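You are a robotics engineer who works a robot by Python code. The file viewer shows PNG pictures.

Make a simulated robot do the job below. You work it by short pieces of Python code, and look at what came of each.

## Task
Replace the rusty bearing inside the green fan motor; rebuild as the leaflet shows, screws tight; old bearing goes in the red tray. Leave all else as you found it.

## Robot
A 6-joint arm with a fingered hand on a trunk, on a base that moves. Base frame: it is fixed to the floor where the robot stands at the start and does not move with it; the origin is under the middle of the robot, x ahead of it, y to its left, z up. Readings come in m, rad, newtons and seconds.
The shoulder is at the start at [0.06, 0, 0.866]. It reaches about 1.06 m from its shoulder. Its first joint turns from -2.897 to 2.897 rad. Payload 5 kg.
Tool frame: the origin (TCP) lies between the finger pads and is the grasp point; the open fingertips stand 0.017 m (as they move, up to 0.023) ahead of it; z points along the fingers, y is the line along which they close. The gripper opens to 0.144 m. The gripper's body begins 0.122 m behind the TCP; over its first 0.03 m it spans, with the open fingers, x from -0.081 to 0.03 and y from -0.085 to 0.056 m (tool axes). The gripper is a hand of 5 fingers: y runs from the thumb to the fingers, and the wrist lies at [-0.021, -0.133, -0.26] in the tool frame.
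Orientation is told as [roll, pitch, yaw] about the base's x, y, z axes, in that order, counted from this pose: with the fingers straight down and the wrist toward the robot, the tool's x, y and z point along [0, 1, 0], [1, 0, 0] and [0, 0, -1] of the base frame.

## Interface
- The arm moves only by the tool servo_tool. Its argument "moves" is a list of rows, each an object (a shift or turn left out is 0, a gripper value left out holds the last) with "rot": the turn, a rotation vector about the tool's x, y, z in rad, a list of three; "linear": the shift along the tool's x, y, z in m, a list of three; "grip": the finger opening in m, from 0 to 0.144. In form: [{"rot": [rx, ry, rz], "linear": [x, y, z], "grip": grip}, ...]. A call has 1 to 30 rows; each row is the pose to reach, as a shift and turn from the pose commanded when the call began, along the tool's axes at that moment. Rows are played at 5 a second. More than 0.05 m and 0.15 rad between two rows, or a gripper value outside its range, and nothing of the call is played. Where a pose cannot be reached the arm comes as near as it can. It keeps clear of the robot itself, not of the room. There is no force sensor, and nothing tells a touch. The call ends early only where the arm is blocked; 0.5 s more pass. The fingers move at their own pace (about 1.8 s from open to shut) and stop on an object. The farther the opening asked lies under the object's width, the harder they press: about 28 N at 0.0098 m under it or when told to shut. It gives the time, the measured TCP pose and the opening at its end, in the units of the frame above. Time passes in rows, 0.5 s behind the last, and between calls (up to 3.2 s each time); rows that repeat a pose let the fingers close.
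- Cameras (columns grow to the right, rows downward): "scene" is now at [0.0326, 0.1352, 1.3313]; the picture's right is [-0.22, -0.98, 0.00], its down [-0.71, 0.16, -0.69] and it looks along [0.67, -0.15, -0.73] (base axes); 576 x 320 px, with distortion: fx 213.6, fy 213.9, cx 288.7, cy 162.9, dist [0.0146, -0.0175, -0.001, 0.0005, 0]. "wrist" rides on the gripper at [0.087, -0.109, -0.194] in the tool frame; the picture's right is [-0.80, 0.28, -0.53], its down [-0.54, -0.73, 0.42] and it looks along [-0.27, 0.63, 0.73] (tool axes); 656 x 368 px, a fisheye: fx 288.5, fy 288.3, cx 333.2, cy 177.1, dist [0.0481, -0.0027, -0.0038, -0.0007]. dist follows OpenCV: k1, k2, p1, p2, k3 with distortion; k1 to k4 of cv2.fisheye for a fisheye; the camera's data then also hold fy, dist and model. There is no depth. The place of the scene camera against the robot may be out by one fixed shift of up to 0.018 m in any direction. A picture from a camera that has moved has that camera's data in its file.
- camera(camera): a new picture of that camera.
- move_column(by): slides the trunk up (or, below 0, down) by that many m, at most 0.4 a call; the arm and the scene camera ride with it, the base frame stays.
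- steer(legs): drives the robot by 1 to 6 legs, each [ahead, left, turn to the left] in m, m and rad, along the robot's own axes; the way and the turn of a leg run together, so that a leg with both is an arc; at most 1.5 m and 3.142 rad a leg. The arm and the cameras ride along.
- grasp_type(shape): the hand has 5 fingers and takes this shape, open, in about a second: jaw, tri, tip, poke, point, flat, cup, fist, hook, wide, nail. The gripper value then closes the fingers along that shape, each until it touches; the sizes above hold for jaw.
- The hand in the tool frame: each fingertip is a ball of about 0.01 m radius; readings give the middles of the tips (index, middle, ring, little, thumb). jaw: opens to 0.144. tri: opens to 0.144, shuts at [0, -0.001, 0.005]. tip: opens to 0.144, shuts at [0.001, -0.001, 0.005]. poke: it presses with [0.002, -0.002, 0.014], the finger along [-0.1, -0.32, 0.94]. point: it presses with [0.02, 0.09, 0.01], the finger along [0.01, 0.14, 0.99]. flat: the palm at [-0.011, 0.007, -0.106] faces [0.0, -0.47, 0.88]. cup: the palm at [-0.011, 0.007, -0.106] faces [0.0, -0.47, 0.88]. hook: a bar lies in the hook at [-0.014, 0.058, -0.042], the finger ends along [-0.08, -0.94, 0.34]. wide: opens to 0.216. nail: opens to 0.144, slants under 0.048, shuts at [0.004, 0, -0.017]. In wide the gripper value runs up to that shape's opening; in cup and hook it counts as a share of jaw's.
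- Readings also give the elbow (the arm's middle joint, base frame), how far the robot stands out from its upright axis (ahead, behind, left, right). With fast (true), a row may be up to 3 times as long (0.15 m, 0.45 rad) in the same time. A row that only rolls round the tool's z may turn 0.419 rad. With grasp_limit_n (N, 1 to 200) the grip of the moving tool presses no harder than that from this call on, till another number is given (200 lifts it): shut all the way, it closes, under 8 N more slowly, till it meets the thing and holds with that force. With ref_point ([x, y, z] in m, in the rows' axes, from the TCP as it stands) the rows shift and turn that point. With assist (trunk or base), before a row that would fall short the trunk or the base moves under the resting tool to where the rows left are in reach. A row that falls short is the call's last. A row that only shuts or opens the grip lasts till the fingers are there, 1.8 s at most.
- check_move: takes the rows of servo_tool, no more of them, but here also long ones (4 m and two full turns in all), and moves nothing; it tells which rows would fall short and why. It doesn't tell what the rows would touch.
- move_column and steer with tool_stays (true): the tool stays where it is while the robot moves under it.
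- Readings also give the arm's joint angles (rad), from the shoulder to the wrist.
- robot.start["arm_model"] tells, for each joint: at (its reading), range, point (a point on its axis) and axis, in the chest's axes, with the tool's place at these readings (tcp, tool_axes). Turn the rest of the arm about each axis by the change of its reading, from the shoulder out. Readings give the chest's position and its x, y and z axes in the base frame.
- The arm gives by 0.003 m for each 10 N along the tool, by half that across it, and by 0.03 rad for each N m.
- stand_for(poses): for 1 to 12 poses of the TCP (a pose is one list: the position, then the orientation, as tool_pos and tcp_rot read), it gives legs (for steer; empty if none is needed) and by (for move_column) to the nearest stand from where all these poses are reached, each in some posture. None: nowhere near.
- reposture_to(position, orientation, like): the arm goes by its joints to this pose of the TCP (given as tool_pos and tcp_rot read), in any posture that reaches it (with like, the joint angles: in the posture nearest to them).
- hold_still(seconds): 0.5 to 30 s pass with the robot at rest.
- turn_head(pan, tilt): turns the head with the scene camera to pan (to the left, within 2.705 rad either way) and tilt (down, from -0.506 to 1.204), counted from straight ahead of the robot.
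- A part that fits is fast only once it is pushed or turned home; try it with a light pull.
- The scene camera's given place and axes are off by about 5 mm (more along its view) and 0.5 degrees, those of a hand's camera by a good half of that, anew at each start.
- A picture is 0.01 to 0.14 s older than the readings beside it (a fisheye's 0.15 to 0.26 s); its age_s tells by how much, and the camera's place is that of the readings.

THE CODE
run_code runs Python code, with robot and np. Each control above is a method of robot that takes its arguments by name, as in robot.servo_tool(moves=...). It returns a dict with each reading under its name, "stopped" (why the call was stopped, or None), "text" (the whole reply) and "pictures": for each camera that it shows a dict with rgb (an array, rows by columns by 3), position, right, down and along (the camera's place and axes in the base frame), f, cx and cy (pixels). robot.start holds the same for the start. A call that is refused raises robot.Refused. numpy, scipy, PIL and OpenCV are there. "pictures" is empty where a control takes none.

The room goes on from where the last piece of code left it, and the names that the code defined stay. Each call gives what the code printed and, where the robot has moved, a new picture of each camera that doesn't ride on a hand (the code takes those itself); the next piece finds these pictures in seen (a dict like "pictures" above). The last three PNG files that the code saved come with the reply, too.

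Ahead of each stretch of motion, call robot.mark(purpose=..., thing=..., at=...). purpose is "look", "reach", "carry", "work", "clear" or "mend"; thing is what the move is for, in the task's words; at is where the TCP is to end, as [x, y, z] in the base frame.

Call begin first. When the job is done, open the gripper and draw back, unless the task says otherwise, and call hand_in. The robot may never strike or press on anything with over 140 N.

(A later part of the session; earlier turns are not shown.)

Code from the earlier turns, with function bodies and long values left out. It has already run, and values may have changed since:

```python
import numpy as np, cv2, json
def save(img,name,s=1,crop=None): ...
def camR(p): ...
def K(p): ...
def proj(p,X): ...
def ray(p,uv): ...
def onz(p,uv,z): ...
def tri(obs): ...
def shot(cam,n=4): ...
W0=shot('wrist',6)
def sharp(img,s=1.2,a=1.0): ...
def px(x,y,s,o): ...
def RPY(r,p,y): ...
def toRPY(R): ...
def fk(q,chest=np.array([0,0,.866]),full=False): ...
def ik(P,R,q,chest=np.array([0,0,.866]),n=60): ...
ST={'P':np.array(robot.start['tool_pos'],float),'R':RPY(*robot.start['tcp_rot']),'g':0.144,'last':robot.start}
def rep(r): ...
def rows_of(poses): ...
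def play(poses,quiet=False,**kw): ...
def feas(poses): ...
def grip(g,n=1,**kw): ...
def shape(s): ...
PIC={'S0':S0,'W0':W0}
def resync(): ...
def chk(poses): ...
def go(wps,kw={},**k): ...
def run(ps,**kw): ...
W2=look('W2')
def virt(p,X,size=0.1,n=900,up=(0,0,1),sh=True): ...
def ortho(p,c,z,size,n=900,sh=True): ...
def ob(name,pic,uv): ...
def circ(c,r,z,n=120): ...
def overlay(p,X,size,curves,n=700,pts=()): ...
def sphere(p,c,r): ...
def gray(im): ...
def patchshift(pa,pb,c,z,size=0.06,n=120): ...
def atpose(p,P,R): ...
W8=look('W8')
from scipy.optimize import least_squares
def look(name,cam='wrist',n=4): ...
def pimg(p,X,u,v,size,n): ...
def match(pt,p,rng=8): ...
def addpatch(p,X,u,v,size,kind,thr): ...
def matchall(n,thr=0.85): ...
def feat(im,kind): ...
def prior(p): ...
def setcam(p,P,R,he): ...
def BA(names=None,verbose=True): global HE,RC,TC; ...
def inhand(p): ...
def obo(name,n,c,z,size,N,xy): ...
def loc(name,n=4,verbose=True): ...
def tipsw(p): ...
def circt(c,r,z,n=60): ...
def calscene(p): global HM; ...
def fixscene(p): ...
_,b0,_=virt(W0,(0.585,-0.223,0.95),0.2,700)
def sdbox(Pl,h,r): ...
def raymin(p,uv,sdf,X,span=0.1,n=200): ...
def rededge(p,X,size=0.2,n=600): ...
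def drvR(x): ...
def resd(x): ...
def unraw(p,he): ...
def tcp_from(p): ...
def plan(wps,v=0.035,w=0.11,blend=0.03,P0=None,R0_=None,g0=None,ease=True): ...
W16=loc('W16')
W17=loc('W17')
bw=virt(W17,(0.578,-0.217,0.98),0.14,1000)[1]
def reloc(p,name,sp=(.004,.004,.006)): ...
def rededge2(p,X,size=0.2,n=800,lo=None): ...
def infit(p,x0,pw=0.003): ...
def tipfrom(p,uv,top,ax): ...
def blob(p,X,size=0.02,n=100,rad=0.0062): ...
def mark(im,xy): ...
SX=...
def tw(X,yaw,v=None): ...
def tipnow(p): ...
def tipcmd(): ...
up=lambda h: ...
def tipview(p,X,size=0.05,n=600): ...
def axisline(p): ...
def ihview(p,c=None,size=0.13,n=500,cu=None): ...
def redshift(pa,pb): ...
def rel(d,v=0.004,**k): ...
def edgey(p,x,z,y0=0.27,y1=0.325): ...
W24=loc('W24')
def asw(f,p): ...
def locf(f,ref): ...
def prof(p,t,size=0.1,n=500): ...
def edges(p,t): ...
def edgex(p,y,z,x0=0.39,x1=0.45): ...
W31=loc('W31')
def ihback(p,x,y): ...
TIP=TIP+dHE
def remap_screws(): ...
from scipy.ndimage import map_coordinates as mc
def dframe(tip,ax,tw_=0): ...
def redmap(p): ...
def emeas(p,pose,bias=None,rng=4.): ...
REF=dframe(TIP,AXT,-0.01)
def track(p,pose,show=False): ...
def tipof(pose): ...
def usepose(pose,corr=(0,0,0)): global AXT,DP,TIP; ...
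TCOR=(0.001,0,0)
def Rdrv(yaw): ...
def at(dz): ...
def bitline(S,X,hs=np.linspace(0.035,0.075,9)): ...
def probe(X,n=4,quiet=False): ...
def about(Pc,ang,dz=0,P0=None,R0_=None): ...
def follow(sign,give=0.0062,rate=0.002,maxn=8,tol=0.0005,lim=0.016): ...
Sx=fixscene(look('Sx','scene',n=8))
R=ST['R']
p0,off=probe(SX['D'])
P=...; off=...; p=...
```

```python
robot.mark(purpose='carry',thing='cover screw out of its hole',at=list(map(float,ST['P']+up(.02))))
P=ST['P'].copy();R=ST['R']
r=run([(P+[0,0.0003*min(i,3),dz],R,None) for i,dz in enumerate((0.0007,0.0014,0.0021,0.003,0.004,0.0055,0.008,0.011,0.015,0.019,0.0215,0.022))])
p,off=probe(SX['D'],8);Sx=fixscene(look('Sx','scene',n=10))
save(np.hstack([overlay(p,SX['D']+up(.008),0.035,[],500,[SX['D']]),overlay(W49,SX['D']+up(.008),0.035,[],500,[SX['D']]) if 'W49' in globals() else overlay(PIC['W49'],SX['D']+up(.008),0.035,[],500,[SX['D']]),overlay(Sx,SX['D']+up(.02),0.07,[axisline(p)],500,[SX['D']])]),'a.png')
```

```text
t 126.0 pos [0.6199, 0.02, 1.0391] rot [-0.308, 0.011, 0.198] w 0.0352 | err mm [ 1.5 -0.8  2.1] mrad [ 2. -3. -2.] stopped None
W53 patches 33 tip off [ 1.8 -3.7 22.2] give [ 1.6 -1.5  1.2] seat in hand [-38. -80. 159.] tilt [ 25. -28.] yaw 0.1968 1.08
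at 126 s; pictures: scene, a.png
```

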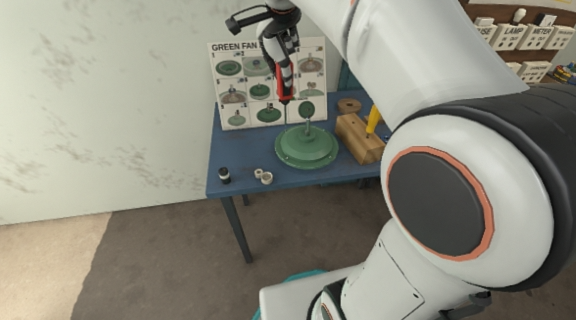

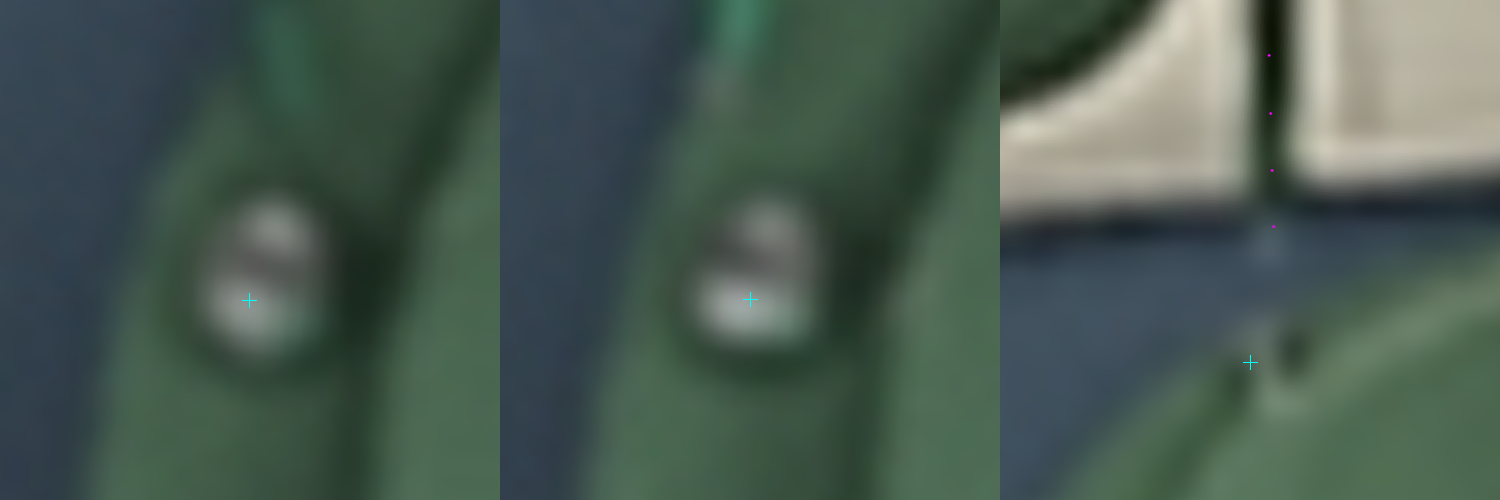

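```python
print('others',[np.round((blob(p,SX[k])-SX[k])*1000,1) for k in 'AC'])
SX['C']=np.array([0.5986,-0.1131,0.8435]);C=np.mean([SX['B'],SX['D']],0)[:2];print(C,2*C-SX['A'][:2])
def hover(k,yaw,via=(),h=0.006,zt=0.884):
    X=SX[k];T0=tipcmd();y0=toRPY(ST['R'])[2]
    wps=[tw([T0[0],T0[1],zt],y0,0.02)]+[tw([*v[:2],zt],v[2]) for v in via]+[tw([X[0],X[1],zt],yaw),tw(X+[-0.001,0.001,h],yaw,0.016)]
    return go(wps,blend=0.018,v=0.035,w=0.12)
def views(p,k,S=None):
    ims=[overlay(p,SX[k]+up(.008),0.035,[axisline(p)],500,[SX[k]]),ihview(p)]
    if S is not None: ims.append(overlay(S,SX[k]+up(.03),0.12,[axisline(p)],500,[SX[k]]))
    save(np.hstack(ims),'a.png')
robot.mark(purpose='carry',thing='red screwdriver to the near left cover screw',at=list(map(float,tw(SX['A']+up(.006),-0.55)[0])))
r=hover('A',-0.55)
p,off=probe(SX['A']);views(p,'A',fixscene(look('Sx','scene',n=6)))
```

```text
others [array([0.6, 1. , 0. ]), array([-0.8, -2.1,  0. ])]
[ 0.5419 -0.0345] [ 0.5987 -0.1131]
t 128.5 pos [0.4832, 0.0392, 1.0231] rot [-0.275, 0.032, -0.546] w 0.0356 | err mm [ 0.6 -1.5  1.1] mrad [2. 0. 3.] stopped None
W54 patches 67 tip off [0.3 1.9 7.3] give [ 0.7 -1.2  2.2] seat in hand [-27. -66. 133.] tilt [ 4. 17.] yaw -0.5474 1.03
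at 129 s; pictures: scene, a.png
```

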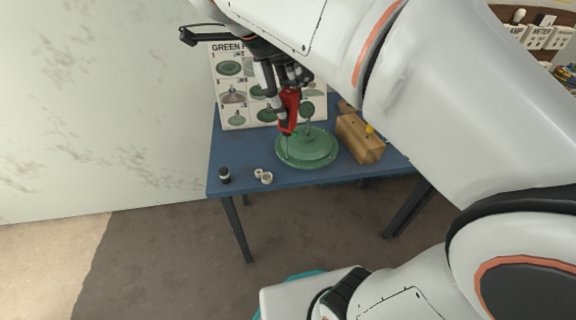

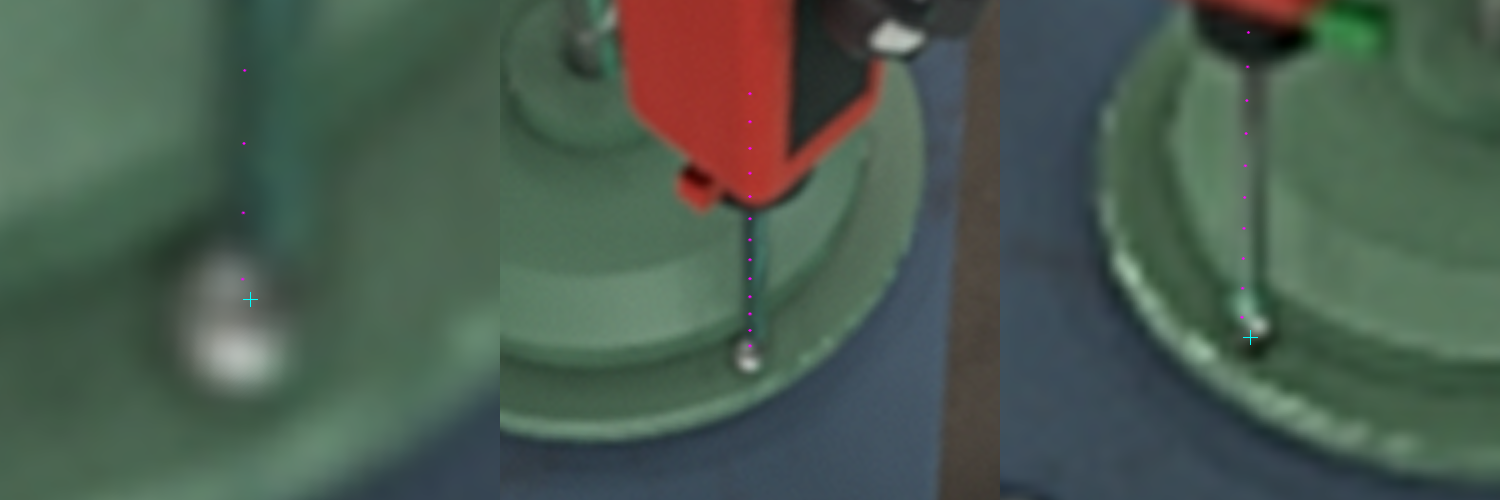

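```python
def rightv(p,X):
    a=X-p['position'];rr=np.cross(a,[0,0,1]);return (rr/np.linalg.norm(rr))[:2]
def solve2(p,S,X,dw,ds):
    A=np.array([rightv(p,X),rightv(S,X)]);return np.linalg.solve(A,[dw,ds])*1e-3
e=solve2(p,PIC['Sx'],SX['A'],2.4,-0.5);print(e,rightv(p,SX['A']),rightv(PIC['Sx'],SX['A']),'screw seen at',(blob(p,SX['A'])-SX['A'])*1000,[np.round((blob(p,SX[k])-SX[k])*1000,1) for k in 'BC'])
robot.mark(purpose='work',thing='near left cover screw: unscrew',at=list(map(float,ST['P']-up(.01))))
P=ST['P']+[-e[0],-e[1],-0.0045]
r=run([(P+up(0.002),ST['R'],None),(P,ST['R'],None),(P,ST['R'],None)])
p,off=probe(SX['A']);views(p,'A',fixscene(look('Sx','scene',n=6)))
```

```text
[-0.0025  0.001 ] [-0.9945 -0.1045] [-0.2027 -0.9792] screw seen at [1.1188 1.842  0.    ] [array([4.1, 4.3, 0. ]), array([-0.4, -2.3,  0. ])]
t 129.2 pos [0.4868, 0.0385, 1.0183] rot [-0.275, 0.032, -0.548] w 0.0356 | err mm [ 1.7 -1.2  0.8] mrad [2. 0. 1.] stopped None
W55 patches 67 tip off [2.2 1.  2.4] give [ 0.5 -1.1  1.9] seat in hand [-27. -68. 135.] tilt [ 1. 18.] yaw -0.5466 1.16
at 129 s; pictures: scene, a.png
```

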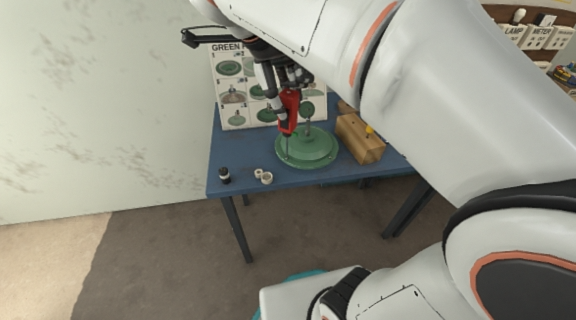

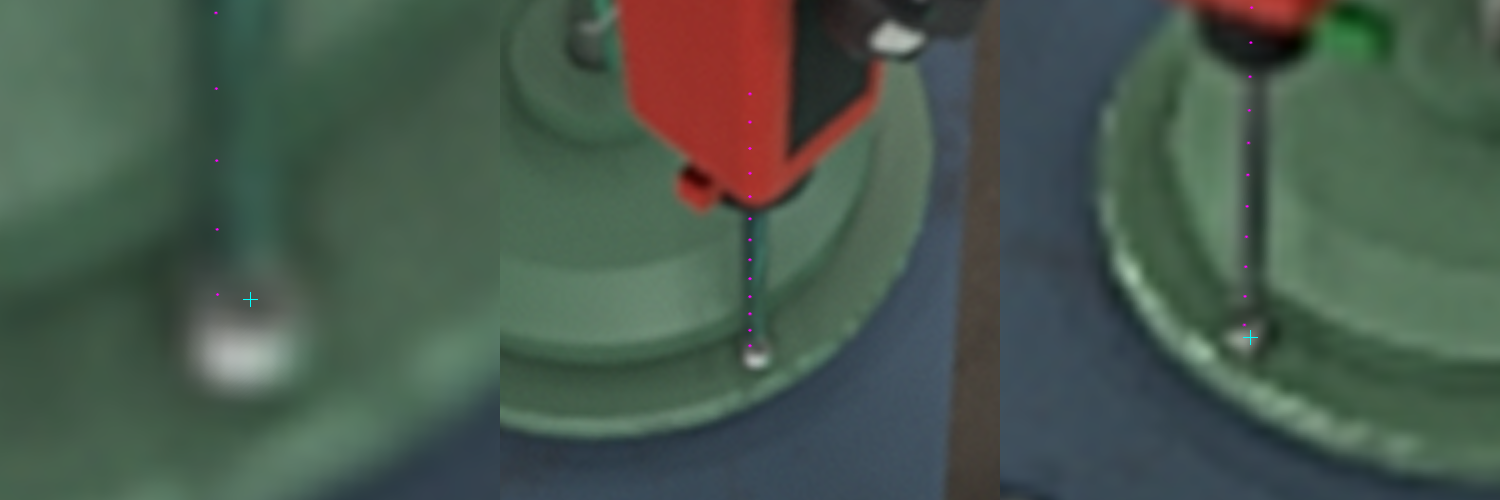

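```python
def seat(k,dz=-0.006,dxy=(0,0)):
    P=ST['P']+[*dxy,0];R=ST['R']
    run([(P+up(dz*f),R,None) for f in (0.35,0.7,1,1,1)])
    return probe(SX[k])
def press(k,d=-0.0058,n=7,ramp=0.0003,twist=0):
    P=ST['P'].copy();R=ST['R'];Pc=tipcmd()
    ps=[about(Pc,0,d/2)]+[about(Pc,twist*min(1,(i+1)/max(1,n-2)),d+ramp*i) for i in range(n)]
    r=run(ps);print(r['fingertips'][0],r['fingertips'][1],r['fingertips'][4])
    Pz=ST['P'].copy();Pz[2]=r['tool_pos'][2]-0.002
    r=play([(Pz,ST['R'],None)]*3)
    return probe(SX[k])
p0,off=seat('A')
if off[2]<-0.0018:
    p,off=press('A')
    save(np.hstack([overlay(q,SX['A']+up(.008),0.035,[],500,[SX['A']]) for q in (p0,p)]+[ihview(p)]),'a.png')
else: views(p0,'A',fixscene(look('Sx','scene',n=6)))
```

```text
t 130.4 pos [0.4858, 0.0378, 1.0146] rot [-0.275, 0.031, -0.546] w 0.0354 | err mm [ 0.7 -1.9  3.1] mrad [ 1. -0.  3.] stopped None
W56 patches 66 tip off [ 1.3 -0.1 -3.5] give [ 1.1 -1.7  2.3] seat in hand [-20. -73. 124.] tilt [-7. 18.] yaw -0.5465 1.0
t 132.2 pos [0.4858, 0.0392, 1.016] rot [-0.274, 0.029, -0.547] w 0.036 | err mm [ 0.7 -0.5  8.5] mrad [ 1. -3.  2.] stopped None
[0.0121, 0.0283, 0.0064] [-0.0129, 0.0263, 0.0059] [0.0037, -0.03, 0.0035]
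t 133.2 pos [0.4857, 0.0389, 1.0178] rot [-0.273, 0.034, -0.546] w 0.036 | err mm [ 0.6 -0.8  3.8] mrad [4. 1. 3.] stopped None
W57 patches 67 tip off [ 1.6 -0.2  0.1] give [ 1.  -1.1  2.8] seat in hand [-29. -79. 137.] tilt [-5.  9.] yaw -0.5465 1.26
at 135 s; pictures: scene, a.png
```

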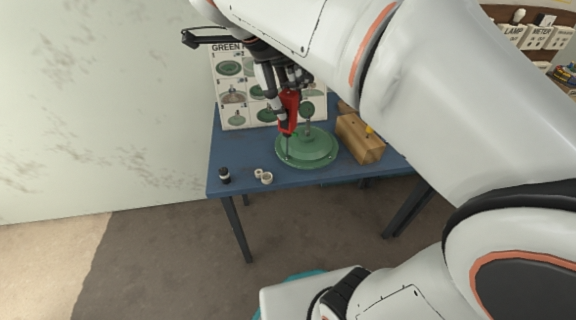

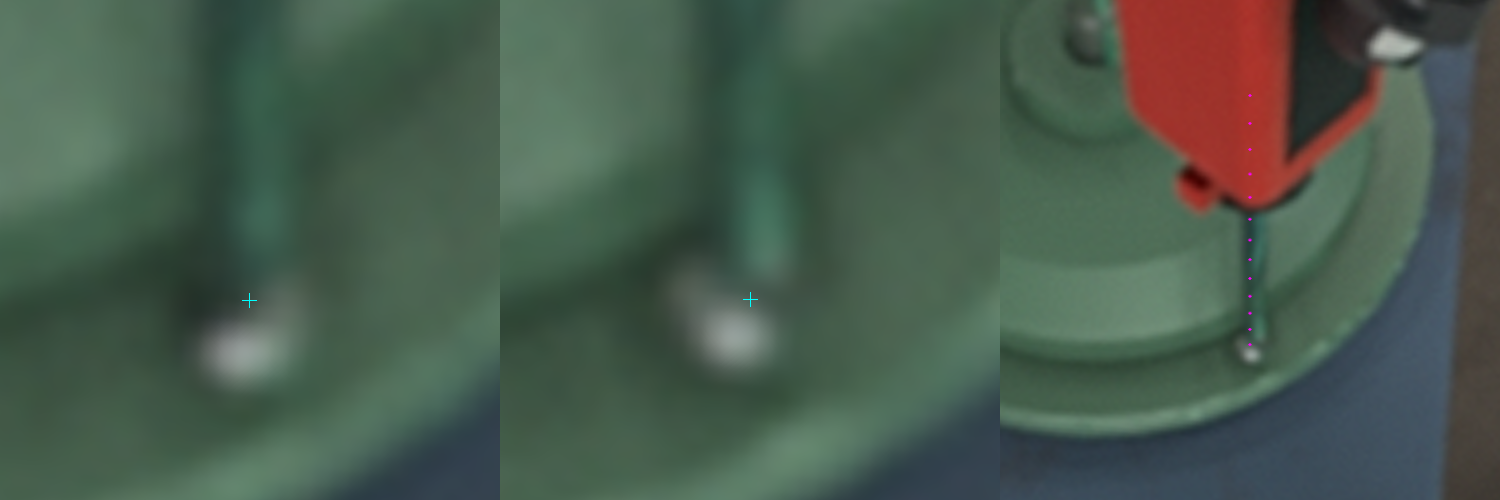

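```python
robot.mark(purpose='carry',thing='red screwdriver to the near right cover screw',at=list(map(float,tw(SX['B']+up(.006),-0.55)[0])))
r=hover('B',-0.55)
p,off=probe(SX['B']);views(p,'B',fixscene(look('Sx','scene',n=6)))
save(np.hstack([overlay(p,SX[k]+up(.004),0.03,[],400,[SX[k]]) for k in 'AD']+[overlay(PIC['W54'],SX['D']+up(.004),0.03,[],400,[SX['D']])]),'b.png')
```

```text
t 137.7 pos [0.4627, -0.0965, 1.0239] rot [-0.278, 0.019, -0.549] w 0.0359 | err mm [ 2.  -2.4  1.2] mrad [-2. -4.  0.] stopped None
W58 patches 33 tip off [ 0.7 -1.1  8.3] give [ 0.9 -1.8  3. ] seat in hand [-31. -81. 149.] tilt [ 4. -3.] yaw -0.5446 1.05
at 138 s; pictures: scene, a.png, b.png
```

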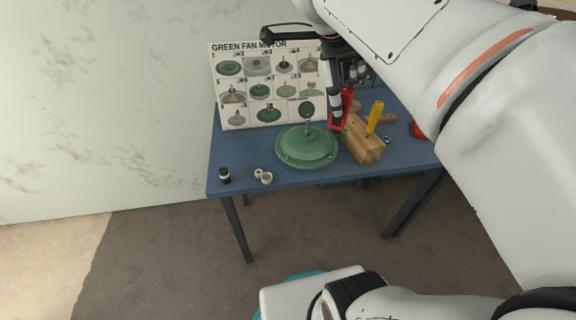

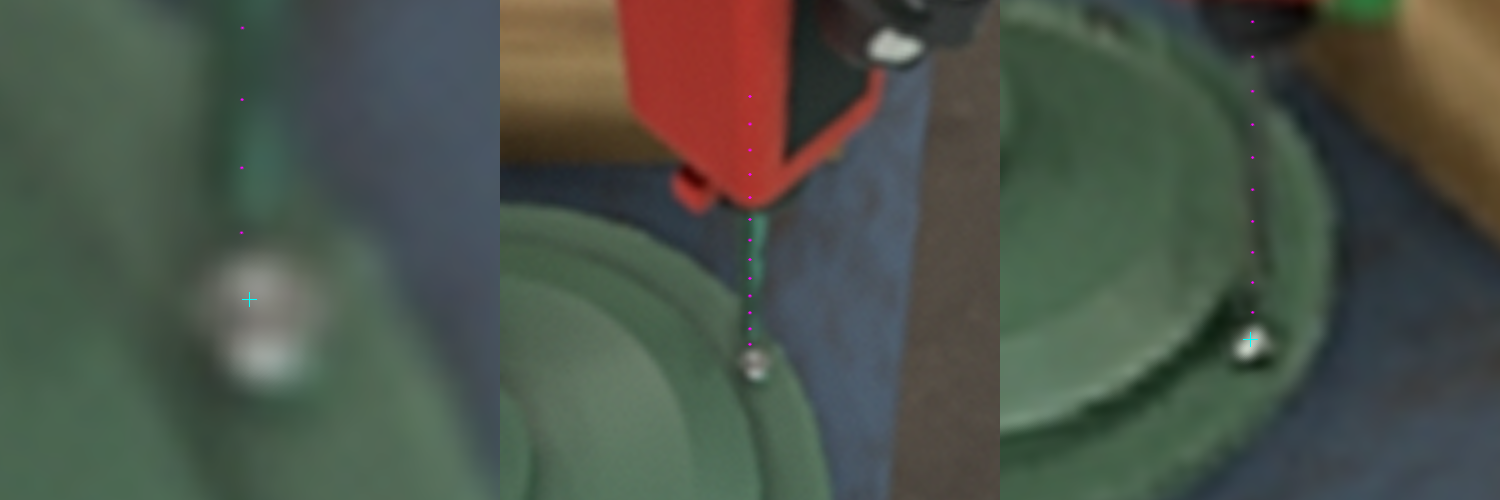

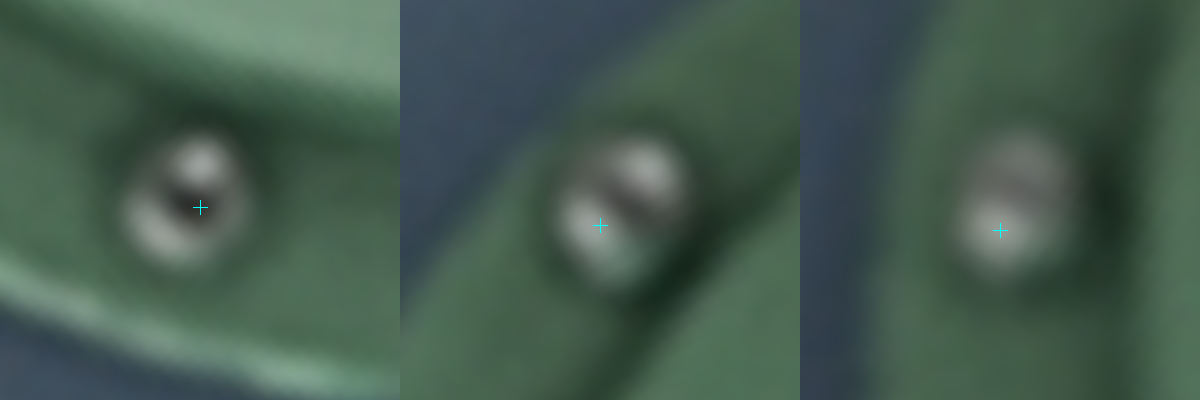

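```python
e=solve2(p,PIC['Sx'],SX['B'],-0.5,1.3);print(e)
robot.mark(purpose='work',thing='near right cover screw: unscrew',at=list(map(float,ST['P']-up(.01))))
P=ST['P']+[-e[0],-e[1],-0.0045]
r=run([(P+up(0.002),ST['R'],None),(P,ST['R'],None),(P,ST['R'],None)])
p,off=probe(SX['B']);views(p,'B',fixscene(look('Sx','scene',n=6)))
```

```text
[ 0.0007 -0.0018]
t 138.5 pos [0.4605, -0.0944, 1.0188] rot [-0.278, 0.019, -0.549] w 0.0359 | err mm [ 0.5 -2.1  0.6] mrad [-2. -4.  0.] stopped None
W59 patches 31 tip off [0.5 0.7 1.9] give [ 1.3 -1.4  2.2] seat in hand [-25. -78. 132.] tilt [2. 1.] yaw -0.5454 1.01
at 139 s; pictures: scene, a.png
```

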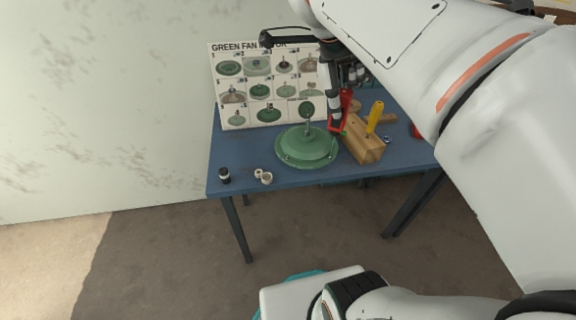

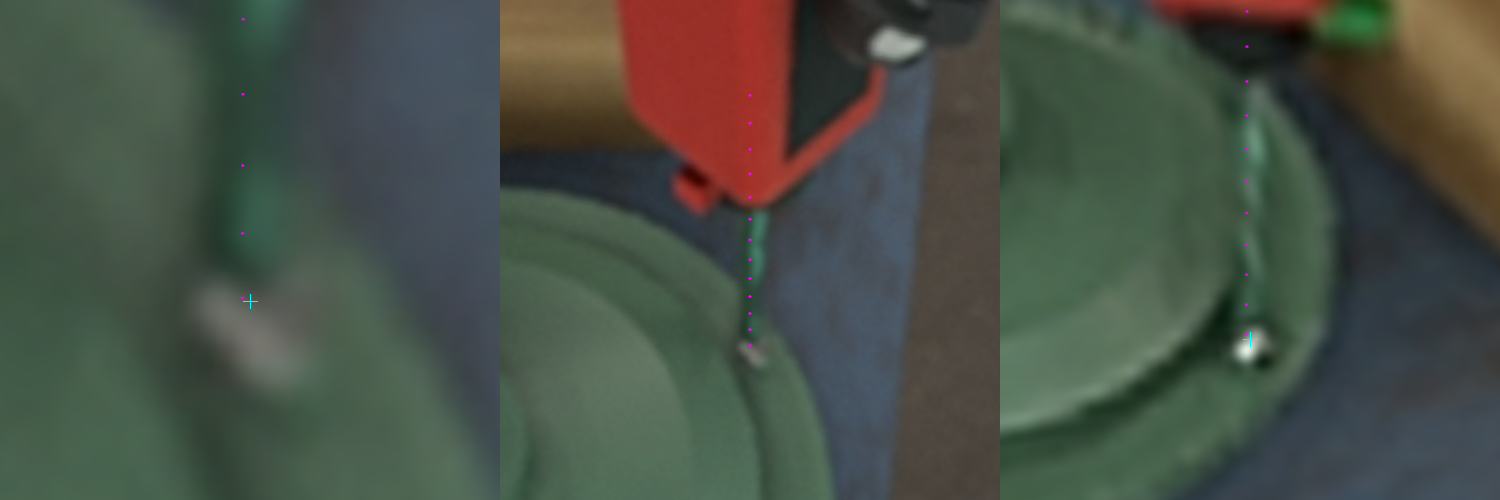

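```python
p0,off=seat('B')
if off[2]<-0.0018:
    p,off=press('B')
    save(np.hstack([overlay(q,SX['B']+up(.008),0.035,[],500,[SX['B']]) for q in (p0,p)]+[ihview(p)]),'a.png')
else: views(p0,'B',fixscene(look('Sx','scene',n=6)))
```

```text
t 139.6 pos [0.4615, -0.0925, 1.0154] rot [-0.277, 0.016, -0.546] w 0.0359 | err mm [ 1.5 -0.2  3.2] mrad [-3. -7.  3.] stopped None
W60 patches 29 tip off [-0.8  0.8 -3.2] give [ 0.5 -0.6  2.5] seat in hand [-24. -85. 124.] tilt [ 0. -4.] yaw -0.5456 0.98
t 141.3 pos [0.4614, -0.094, 1.0162] rot [-0.278, 0.014, -0.546] w 0.0362 | err mm [ 1.4 -1.7  8. ] mrad [-5. -8.  3.] stopped None
[0.0121, 0.0283, 0.0064] [-0.0121, 0.0252, 0.0039] [0.0038, -0.0278, 0.0037]
t 142.3 pos [0.46, -0.0927, 1.0183] rot [-0.277, 0.017, -0.547] w 0.0361 | err mm [ 0.  -0.4  4.1] mrad [-2. -6.  2.] stopped None
W61 patches 30 tip off [-0.8  0.3 -0.2] give [ 0.9 -1.1  3.6] seat in hand [-25. -88. 138.] tilt [-3. -5.] yaw -0.5451 1.12
at 144 s; pictures: scene, a.png
```

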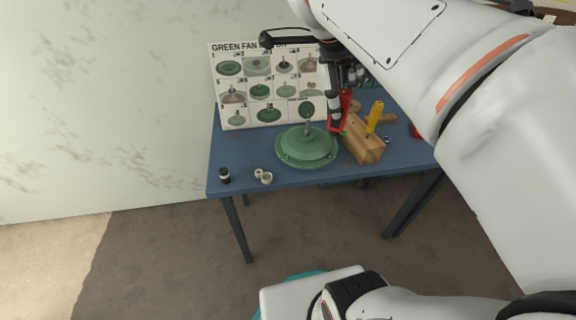

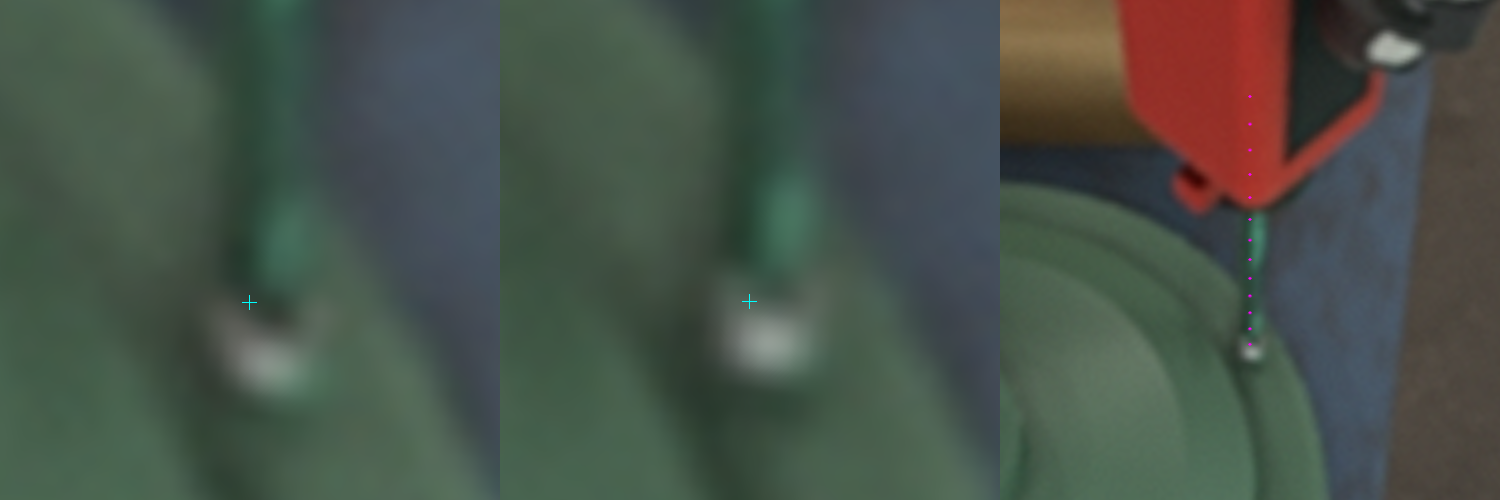

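```python
p,off=probe(SX['B'],2)
robot.mark(purpose='carry',thing='red screwdriver to the far right cover screw',at=list(map(float,tw(SX['C']+up(.006),-0.4)[0])))
r=hover('C',-0.4)
p,off=probe(SX['C']);views(p,'C',fixscene(look('Sx','scene',n=6)))
save(np.hstack([overlay(p,SX[k]+up(.004),0.03,[],400,[SX[k]]) for k in 'ABD']),'b.png')
```

```text
W62 patches 30 tip off [-0.4  0.2 -0.5] give [ 1.  -1.2  3.4] seat in hand [-26. -86. 138.] tilt [-1. -5.] yaw -0.5448 1.28
t 151.2 pos [0.598, -0.117, 1.0271] rot [-0.27, 0.02, -0.402] w 0.0354 | err mm [ 1.9 -1.5  3.1] mrad [ 1. -0. -3.] stopped None
W63 patches 58 tip off [2.3 3.7 8.5] give [ 1.5 -0.4  1.8] seat in hand [-30. -68. 141.] tilt [11. 15.] yaw -0.4026 0.93
at 151 s; pictures: scene, a.png, b.png
```

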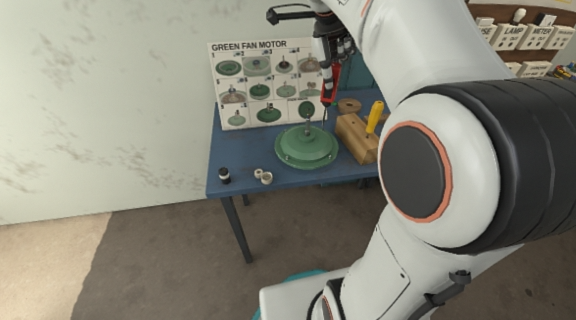

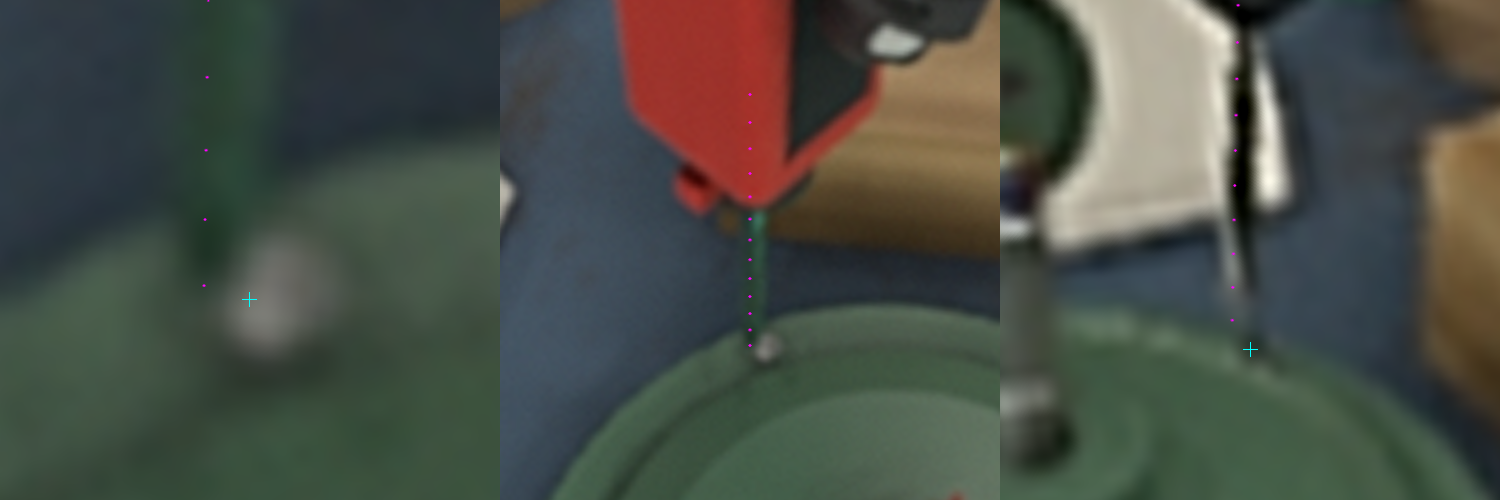

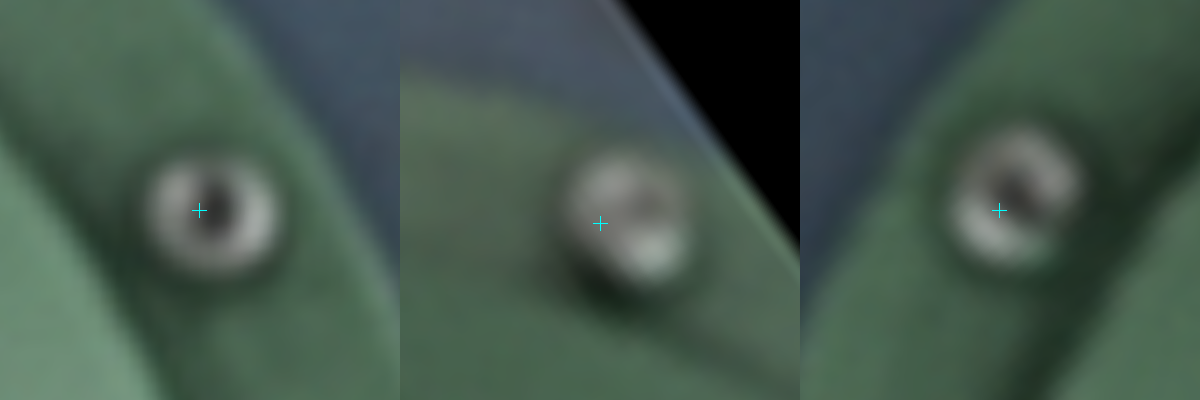

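```python
e=solve2(p,PIC['Sx'],SX['C'],-4.2,-4.2);print(e)
SX0={k:v.copy() for k,v in SX.items()}
robot.mark(purpose='work',thing='far right cover screw: unscrew',at=list(map(float,ST['P']-up(.01))))
P=ST['P']+[-e[0],-e[1],-0.0045]
r=run([(P+up(0.003),ST['R'],None),(P+up(.0005),ST['R'],None),(P,ST['R'],None),(P,ST['R'],None)])
p,off=probe(SX['C']);views(p,'C',fixscene(look('Sx','scene',n=6)))
```

```text
[0.0036 0.003 ]
t 152.1 pos [0.594, -0.1185, 1.0223] rot [-0.27, 0.019, -0.401] w 0.0354 | err mm [1.5 0.  2.8] mrad [ 1. -1. -2.] stopped None
W64 patches 56 tip off [-1.3 -0.1  3.7] give [ 1.3 -1.   1.7] seat in hand [-30. -69. 141.] tilt [11. 14.] yaw -0.4019 0.95
at 152 s; pictures: scene, a.png
```

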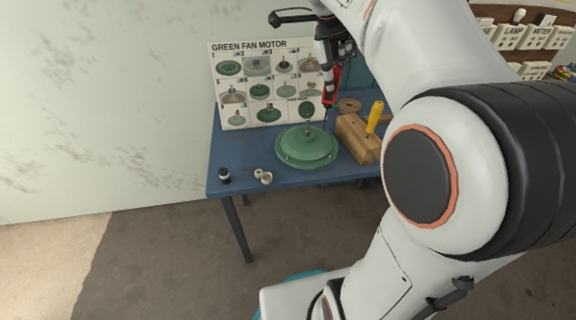

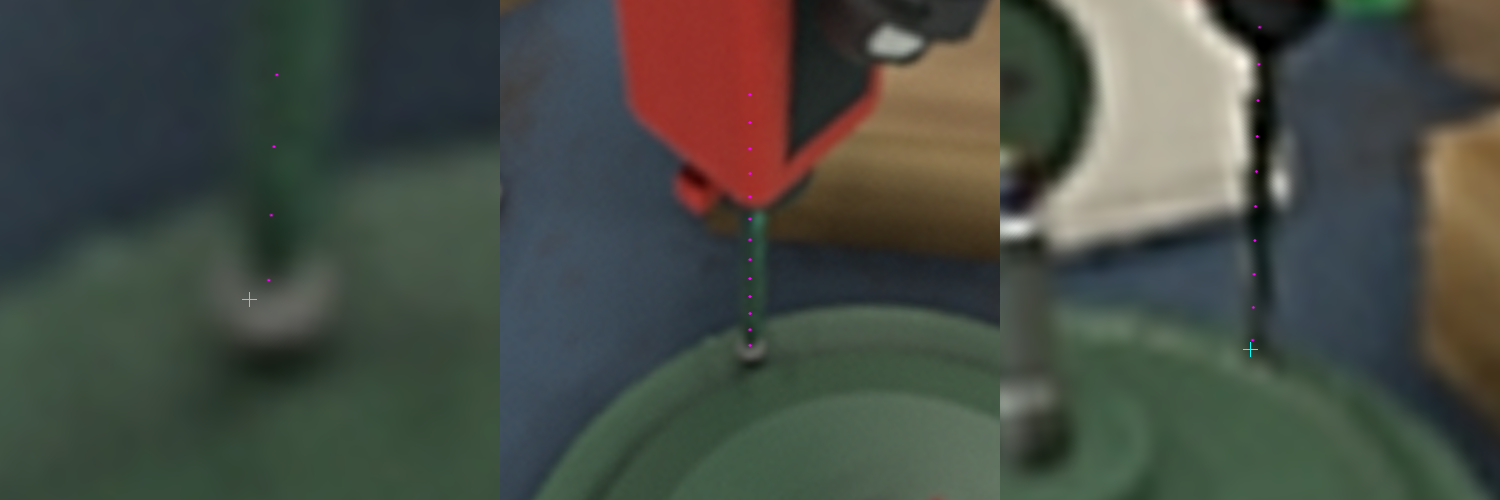

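```python
p0,off=seat('C',-0.0075,(0.0007,0))
if off[2]<-0.0018:
    p,off=press('C')
    save(np.hstack([overlay(q,SX['C']+up(.008),0.035,[],500,[SX['C']]) for q in (p0,p)]+[ihview(p)]),'a.png')
else: views(p0,'C',fixscene(look('Sx','scene',n=6)))
```

```text
t 153.5 pos [0.595, -0.1195, 1.0165] rot [-0.272, 0.017, -0.401] w 0.0356 | err mm [ 1.8 -1.   4.5] mrad [-2. -2. -2.] stopped None
W65 patches 56 tip off [-0.7 -1.5 -1.8] give [ 1.5 -1.4  3. ] seat in hand [-31. -76. 140.] tilt [11.  7.] yaw -0.4015 1.16
t 155.5 pos [0.5947, -0.1195, 1.0162] rot [-0.271, 0.013, -0.401] w 0.0358 | err mm [ 1.5 -1.   8.2] mrad [-2. -6. -2.] stopped None
[0.0119, 0.0293, 0.0065] [-0.0131, 0.0249, 0.0052] [0.0033, -0.0295, 0.003]
t 156.4 pos [0.5946, -0.1195, 1.0177] rot [-0.27, 0.018, -0.401] w 0.0357 | err mm [ 1.4 -1.   3.5] mrad [ 0. -2. -2.] stopped None
W66 patches 56 tip off [-0.8 -1.5  1. ] give [ 1.1 -1.4  3.6] seat in hand [-28. -72. 136.] tilt [12. 11.] yaw -0.4019 0.9
at 158 s; pictures: scene, a.png
```

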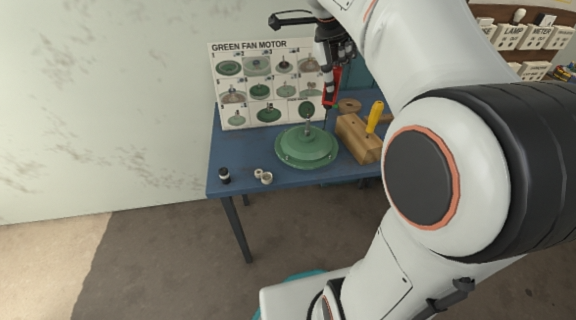

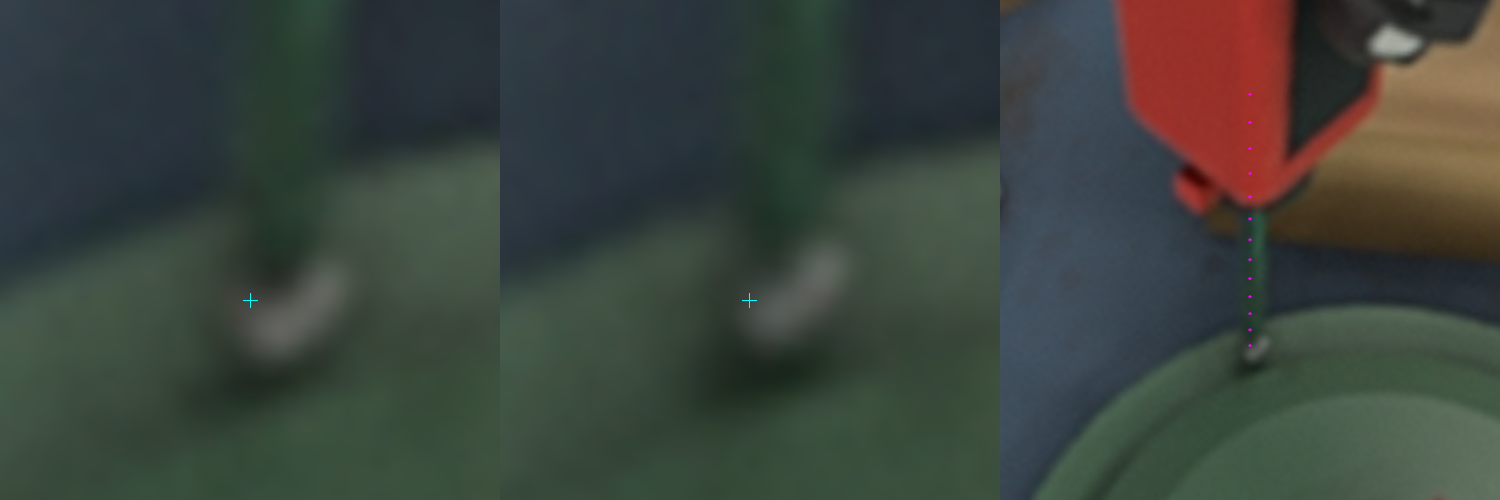

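```python
p,off=probe(SX['C'],2)
Hd=tri([(PIC[n],OBS_uv) for n,OBS_uv in [('W17',bw(489,858)),('W0',b0(337,557))]]);print(Hd)
ims=[ortho(PIC[n],(0.5805,-0.2158),0.8718,0.024,200)[0] for n in ('W0','W1','W14','W16','W17')];save(np.hstack([mark(i,(100,100)) for i in ims]),'b.png')
pz,_=track(W16,REF);print('tip at rest',W16['pose'][0]+W16['pose'][1]@(tipof(pz)+pz[1]@TCOR))
SX['H']=np.array([0.5808,-0.2158,0.8718])
robot.mark(purpose='carry',thing='red screwdriver back to its block',at=list(map(float,tw(SX['H']+up(.006),0.27)[0])))
r=hover('H',0.27,h=0.005,zt=0.892)
p,off=probe(SX['H']);views(p,'H',fixscene(look('Sx','scene',n=6)))
```

```text
W67 patches 56 tip off [-1.2 -1.3  0.3] give [ 0.9 -1.4  2.9] seat in hand [-28. -73. 136.] tilt [11. 11.] yaw -0.4018 1.0
(array([ 0.5805, -0.2175,  0.8704]), [array([0.4, 0.2]), array([-0.4, -0. ])])
tip at rest [ 0.5832 -0.2165  0.8058]
t 165.9 pos [0.5825, -0.2194, 1.0508] rot [-0.285, 0.017, 0.268] w 0.0355 | err mm [ 1.5 -0.9  0.7] mrad [ 1. -6. -3.] stopped None
W68 patches 58 tip off [ 1.3 -4.1  5.4] give [ 2.1 -2.2  0.3] seat in hand [-21. -90. 142.] tilt [  2. -16.] yaw 0.2692 1.49
at 166 s; pictures: scene, b.png, a.png
```

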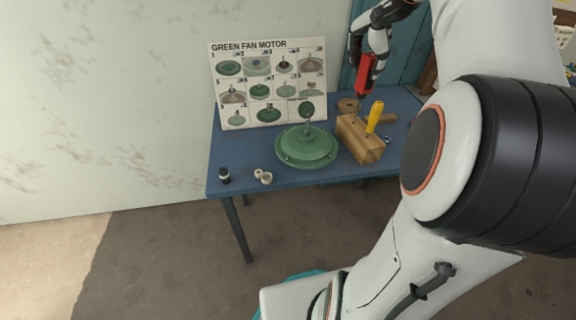

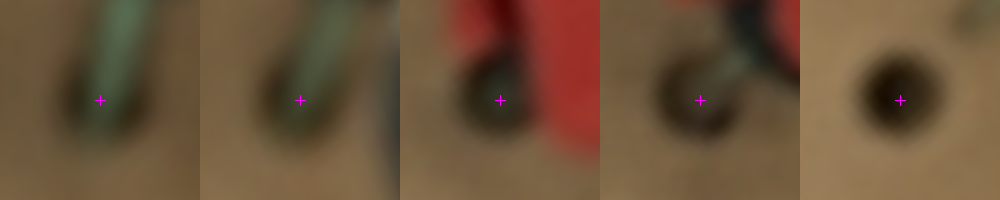

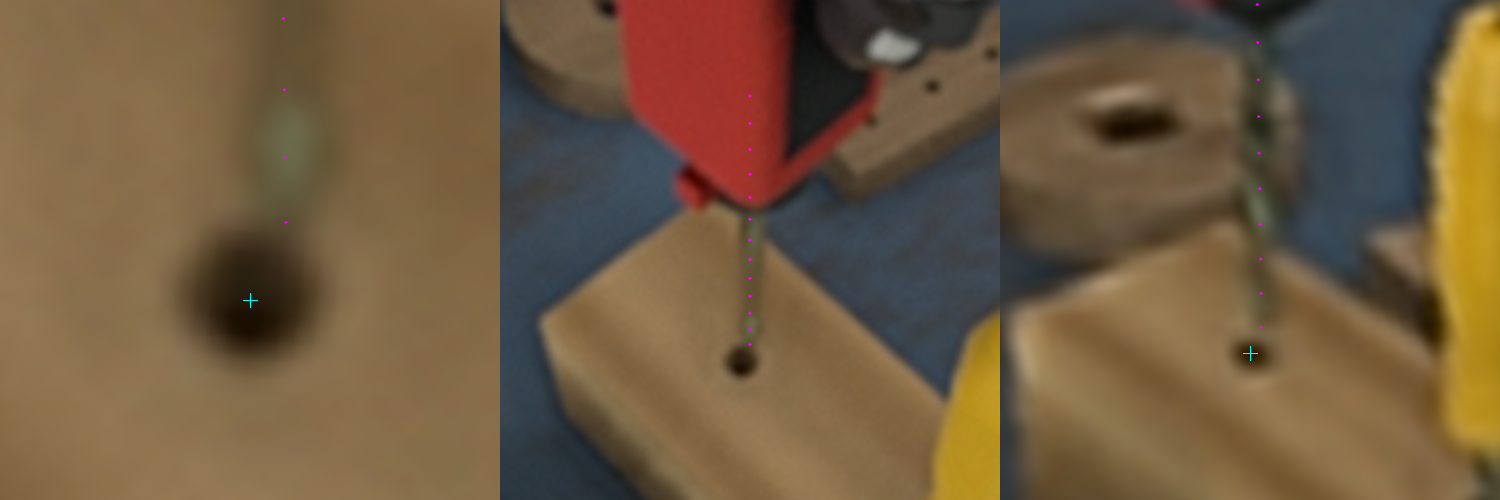

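```python
P=ST['P']+[-0.0007,0.0034,0];z_end=P[2]-(tipnow(p)[2]-0.8068)
r=go([(P-up(.002),None,None,0.003),(P-up(.015),None,None,0.007),([P[0],P[1],z_end],None,None,0.016)],blend=0.001)
p,off=probe(SX['H'])
if abs(p['pose'][0][2]-ST['P'][2])<0.004:
    robot.mark(purpose='clear',thing='red screwdriver',at=[0.58,-0.21,1.09])
    r=grip(0.056)
    W70=loc('W70');W70['use']=False
    save(np.hstack([ihview(p),ihview(W70)]),'a.png')
```

```text
t 168.0 pos [0.5822, -0.2159, 0.9792] rot [-0.285, 0.019, 0.268] w 0.0355 | err mm [ 1.9 -0.8 -0.5] mrad [ 1. -4. -3.] stopped None
W69 patches 47 tip off [  1.8  -1.5 -63.5] give [ 1.7 -1.5  1.4] seat in hand [ -29. -101.  138.] tilt [ 12. -25.] yaw 0.2687 1.01
t 169.5 pos [0.5818, -0.2158, 0.9796] rot [-0.285, 0.019, 0.268] w 0.0561 | err mm [ 1.5 -0.7 -0.1] mrad [ 1. -4. -3.] stopped None
W70 47 pose [ 0.5817 -0.2164  0.9802] [-0.2843  0.017   0.2689] vs cmd [ 1.4 -1.3  0.5] [ 2.  -5.3 -1.9]
at 170 s; pictures: scene, a.png
```

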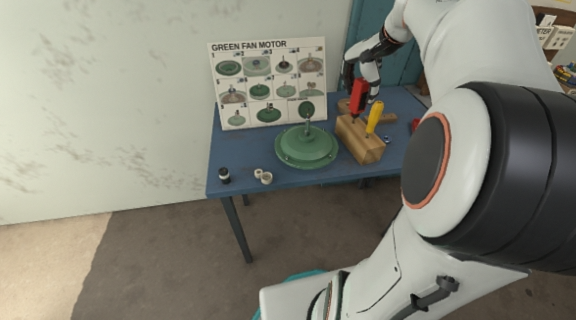

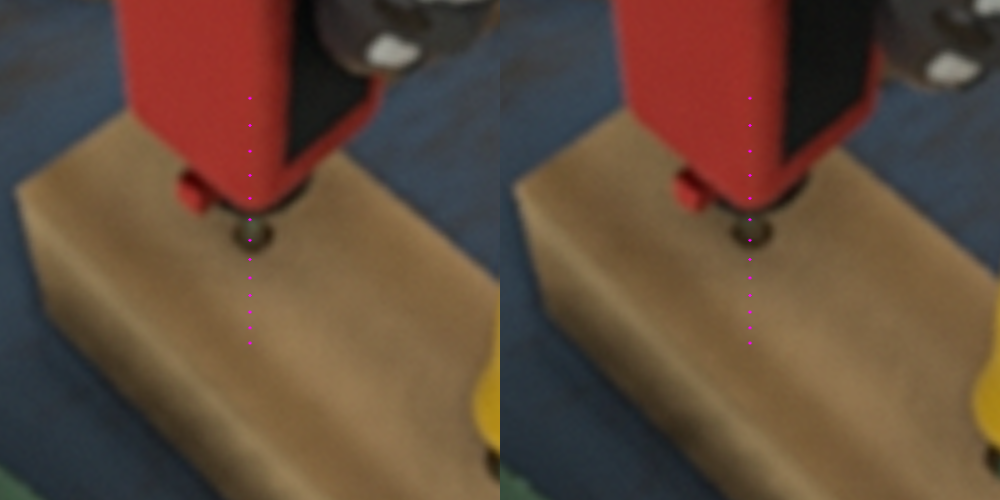

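```python
def rimfit(obs,c,r,z,rng=0.003,sz=0.01,verbose=True,fixc=False):
    """fit a level circle to edges; obs: list of (picture, angle from, angle to) counted from the side facing the camera"""
    x=np.array([c[0],c[1],r,z])
    for it in range(3):
        M=[]
        for p,a0,a1 in obs:
            ac=np.arctan2(*(p['position'][:2]-x[:2])[::-1]);an=ac+np.radians(np.linspace(a0,a1,max(3,int(abs(a1-a0)/6))))
            for a in an:
                s=np.linspace(-rng,rng,41)/(1+it*.5);vs=[]
                for da in (-.03,0,.03):
                    X=np.c_[x[0]+(x[2]+s)*np.cos(a+da),x[1]+(x[2]+s)*np.sin(a+da),np.full(41,x[3])];uv=proj(p,X)
                    vs.append(np.stack([mc(p['rgb'][...,k].astype(float),uv.T[::-1],order=3,prefilter=False) for k in range(3)],1))
                g=np.linalg.norm(np.gradient(np.mean(vs,0),axis=0),axis=1);j=np.argmax(g)
                if 0<j<40: M.append((p,proj(p,[x[0]+(x[2]+s[j])*np.cos(a),x[1]+(x[2]+s[j])*np.sin(a),x[3]])[0]))
        D_=np.array([ray(p,uv)[0] for p,uv in M]);O_=np.array([p['position'] for p,uv in M])
        def res(y):
            X=O_+D_*((y[3]-O_[:,2])/D_[:,2])[:,None]
            return np.r_[(np.hypot(X[:,0]-y[0],X[:,1]-y[1])-y[2])/0.0003,(y[3]-z)/sz,(y[:2]-c[:2])/(1e-4 if fixc else 0.01)]
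        s_=least_squares(res,x,x_scale=1e-3,loss='cauchy');x=s_.x
    if verbose: print('circle',np.round(x,4),len(M),round(float(np.median(np.abs(s_.fun))),2))
    return x
W63=PIC['W63'];W58=PIC['W58']
rimfit([(W2,-100,100),(W8,-100,100),(W16,-180,180),(W31,-60,60),(W17,-180,180)],C,0.107,0.836)
rimfit([(W63,-120,120),(W58,-100,100),(W70,-180,180),(PIC['W68'],-180,180)],C,0.107,0.836)
cur=[circ(C,0.026,0.883),circ(C,0.026,0.867),circ(C,0.07,0.865,200),circ(C,0.087,0.851,200),circ(C,0.087,0.839,200),circ(C,0.107,0.839,300)]
save(np.hstack([overlay(p,(*C,0.87),0.1,cur,500) for p in (W31,W0,W70)]),'a.png')
save(np.hstack([overlay(p,(0.52,0.0,0.85),0.2,cur,750) for p in (W31,W24)]),'b.png')
```

```text
circle [ 0.5419 -0.0344  0.1074  0.839 ] 189 0.63
circle [ 0.5413 -0.0344  0.1073  0.8392] 183 0.72
at 170 s; pictures: a.png, b.png
```

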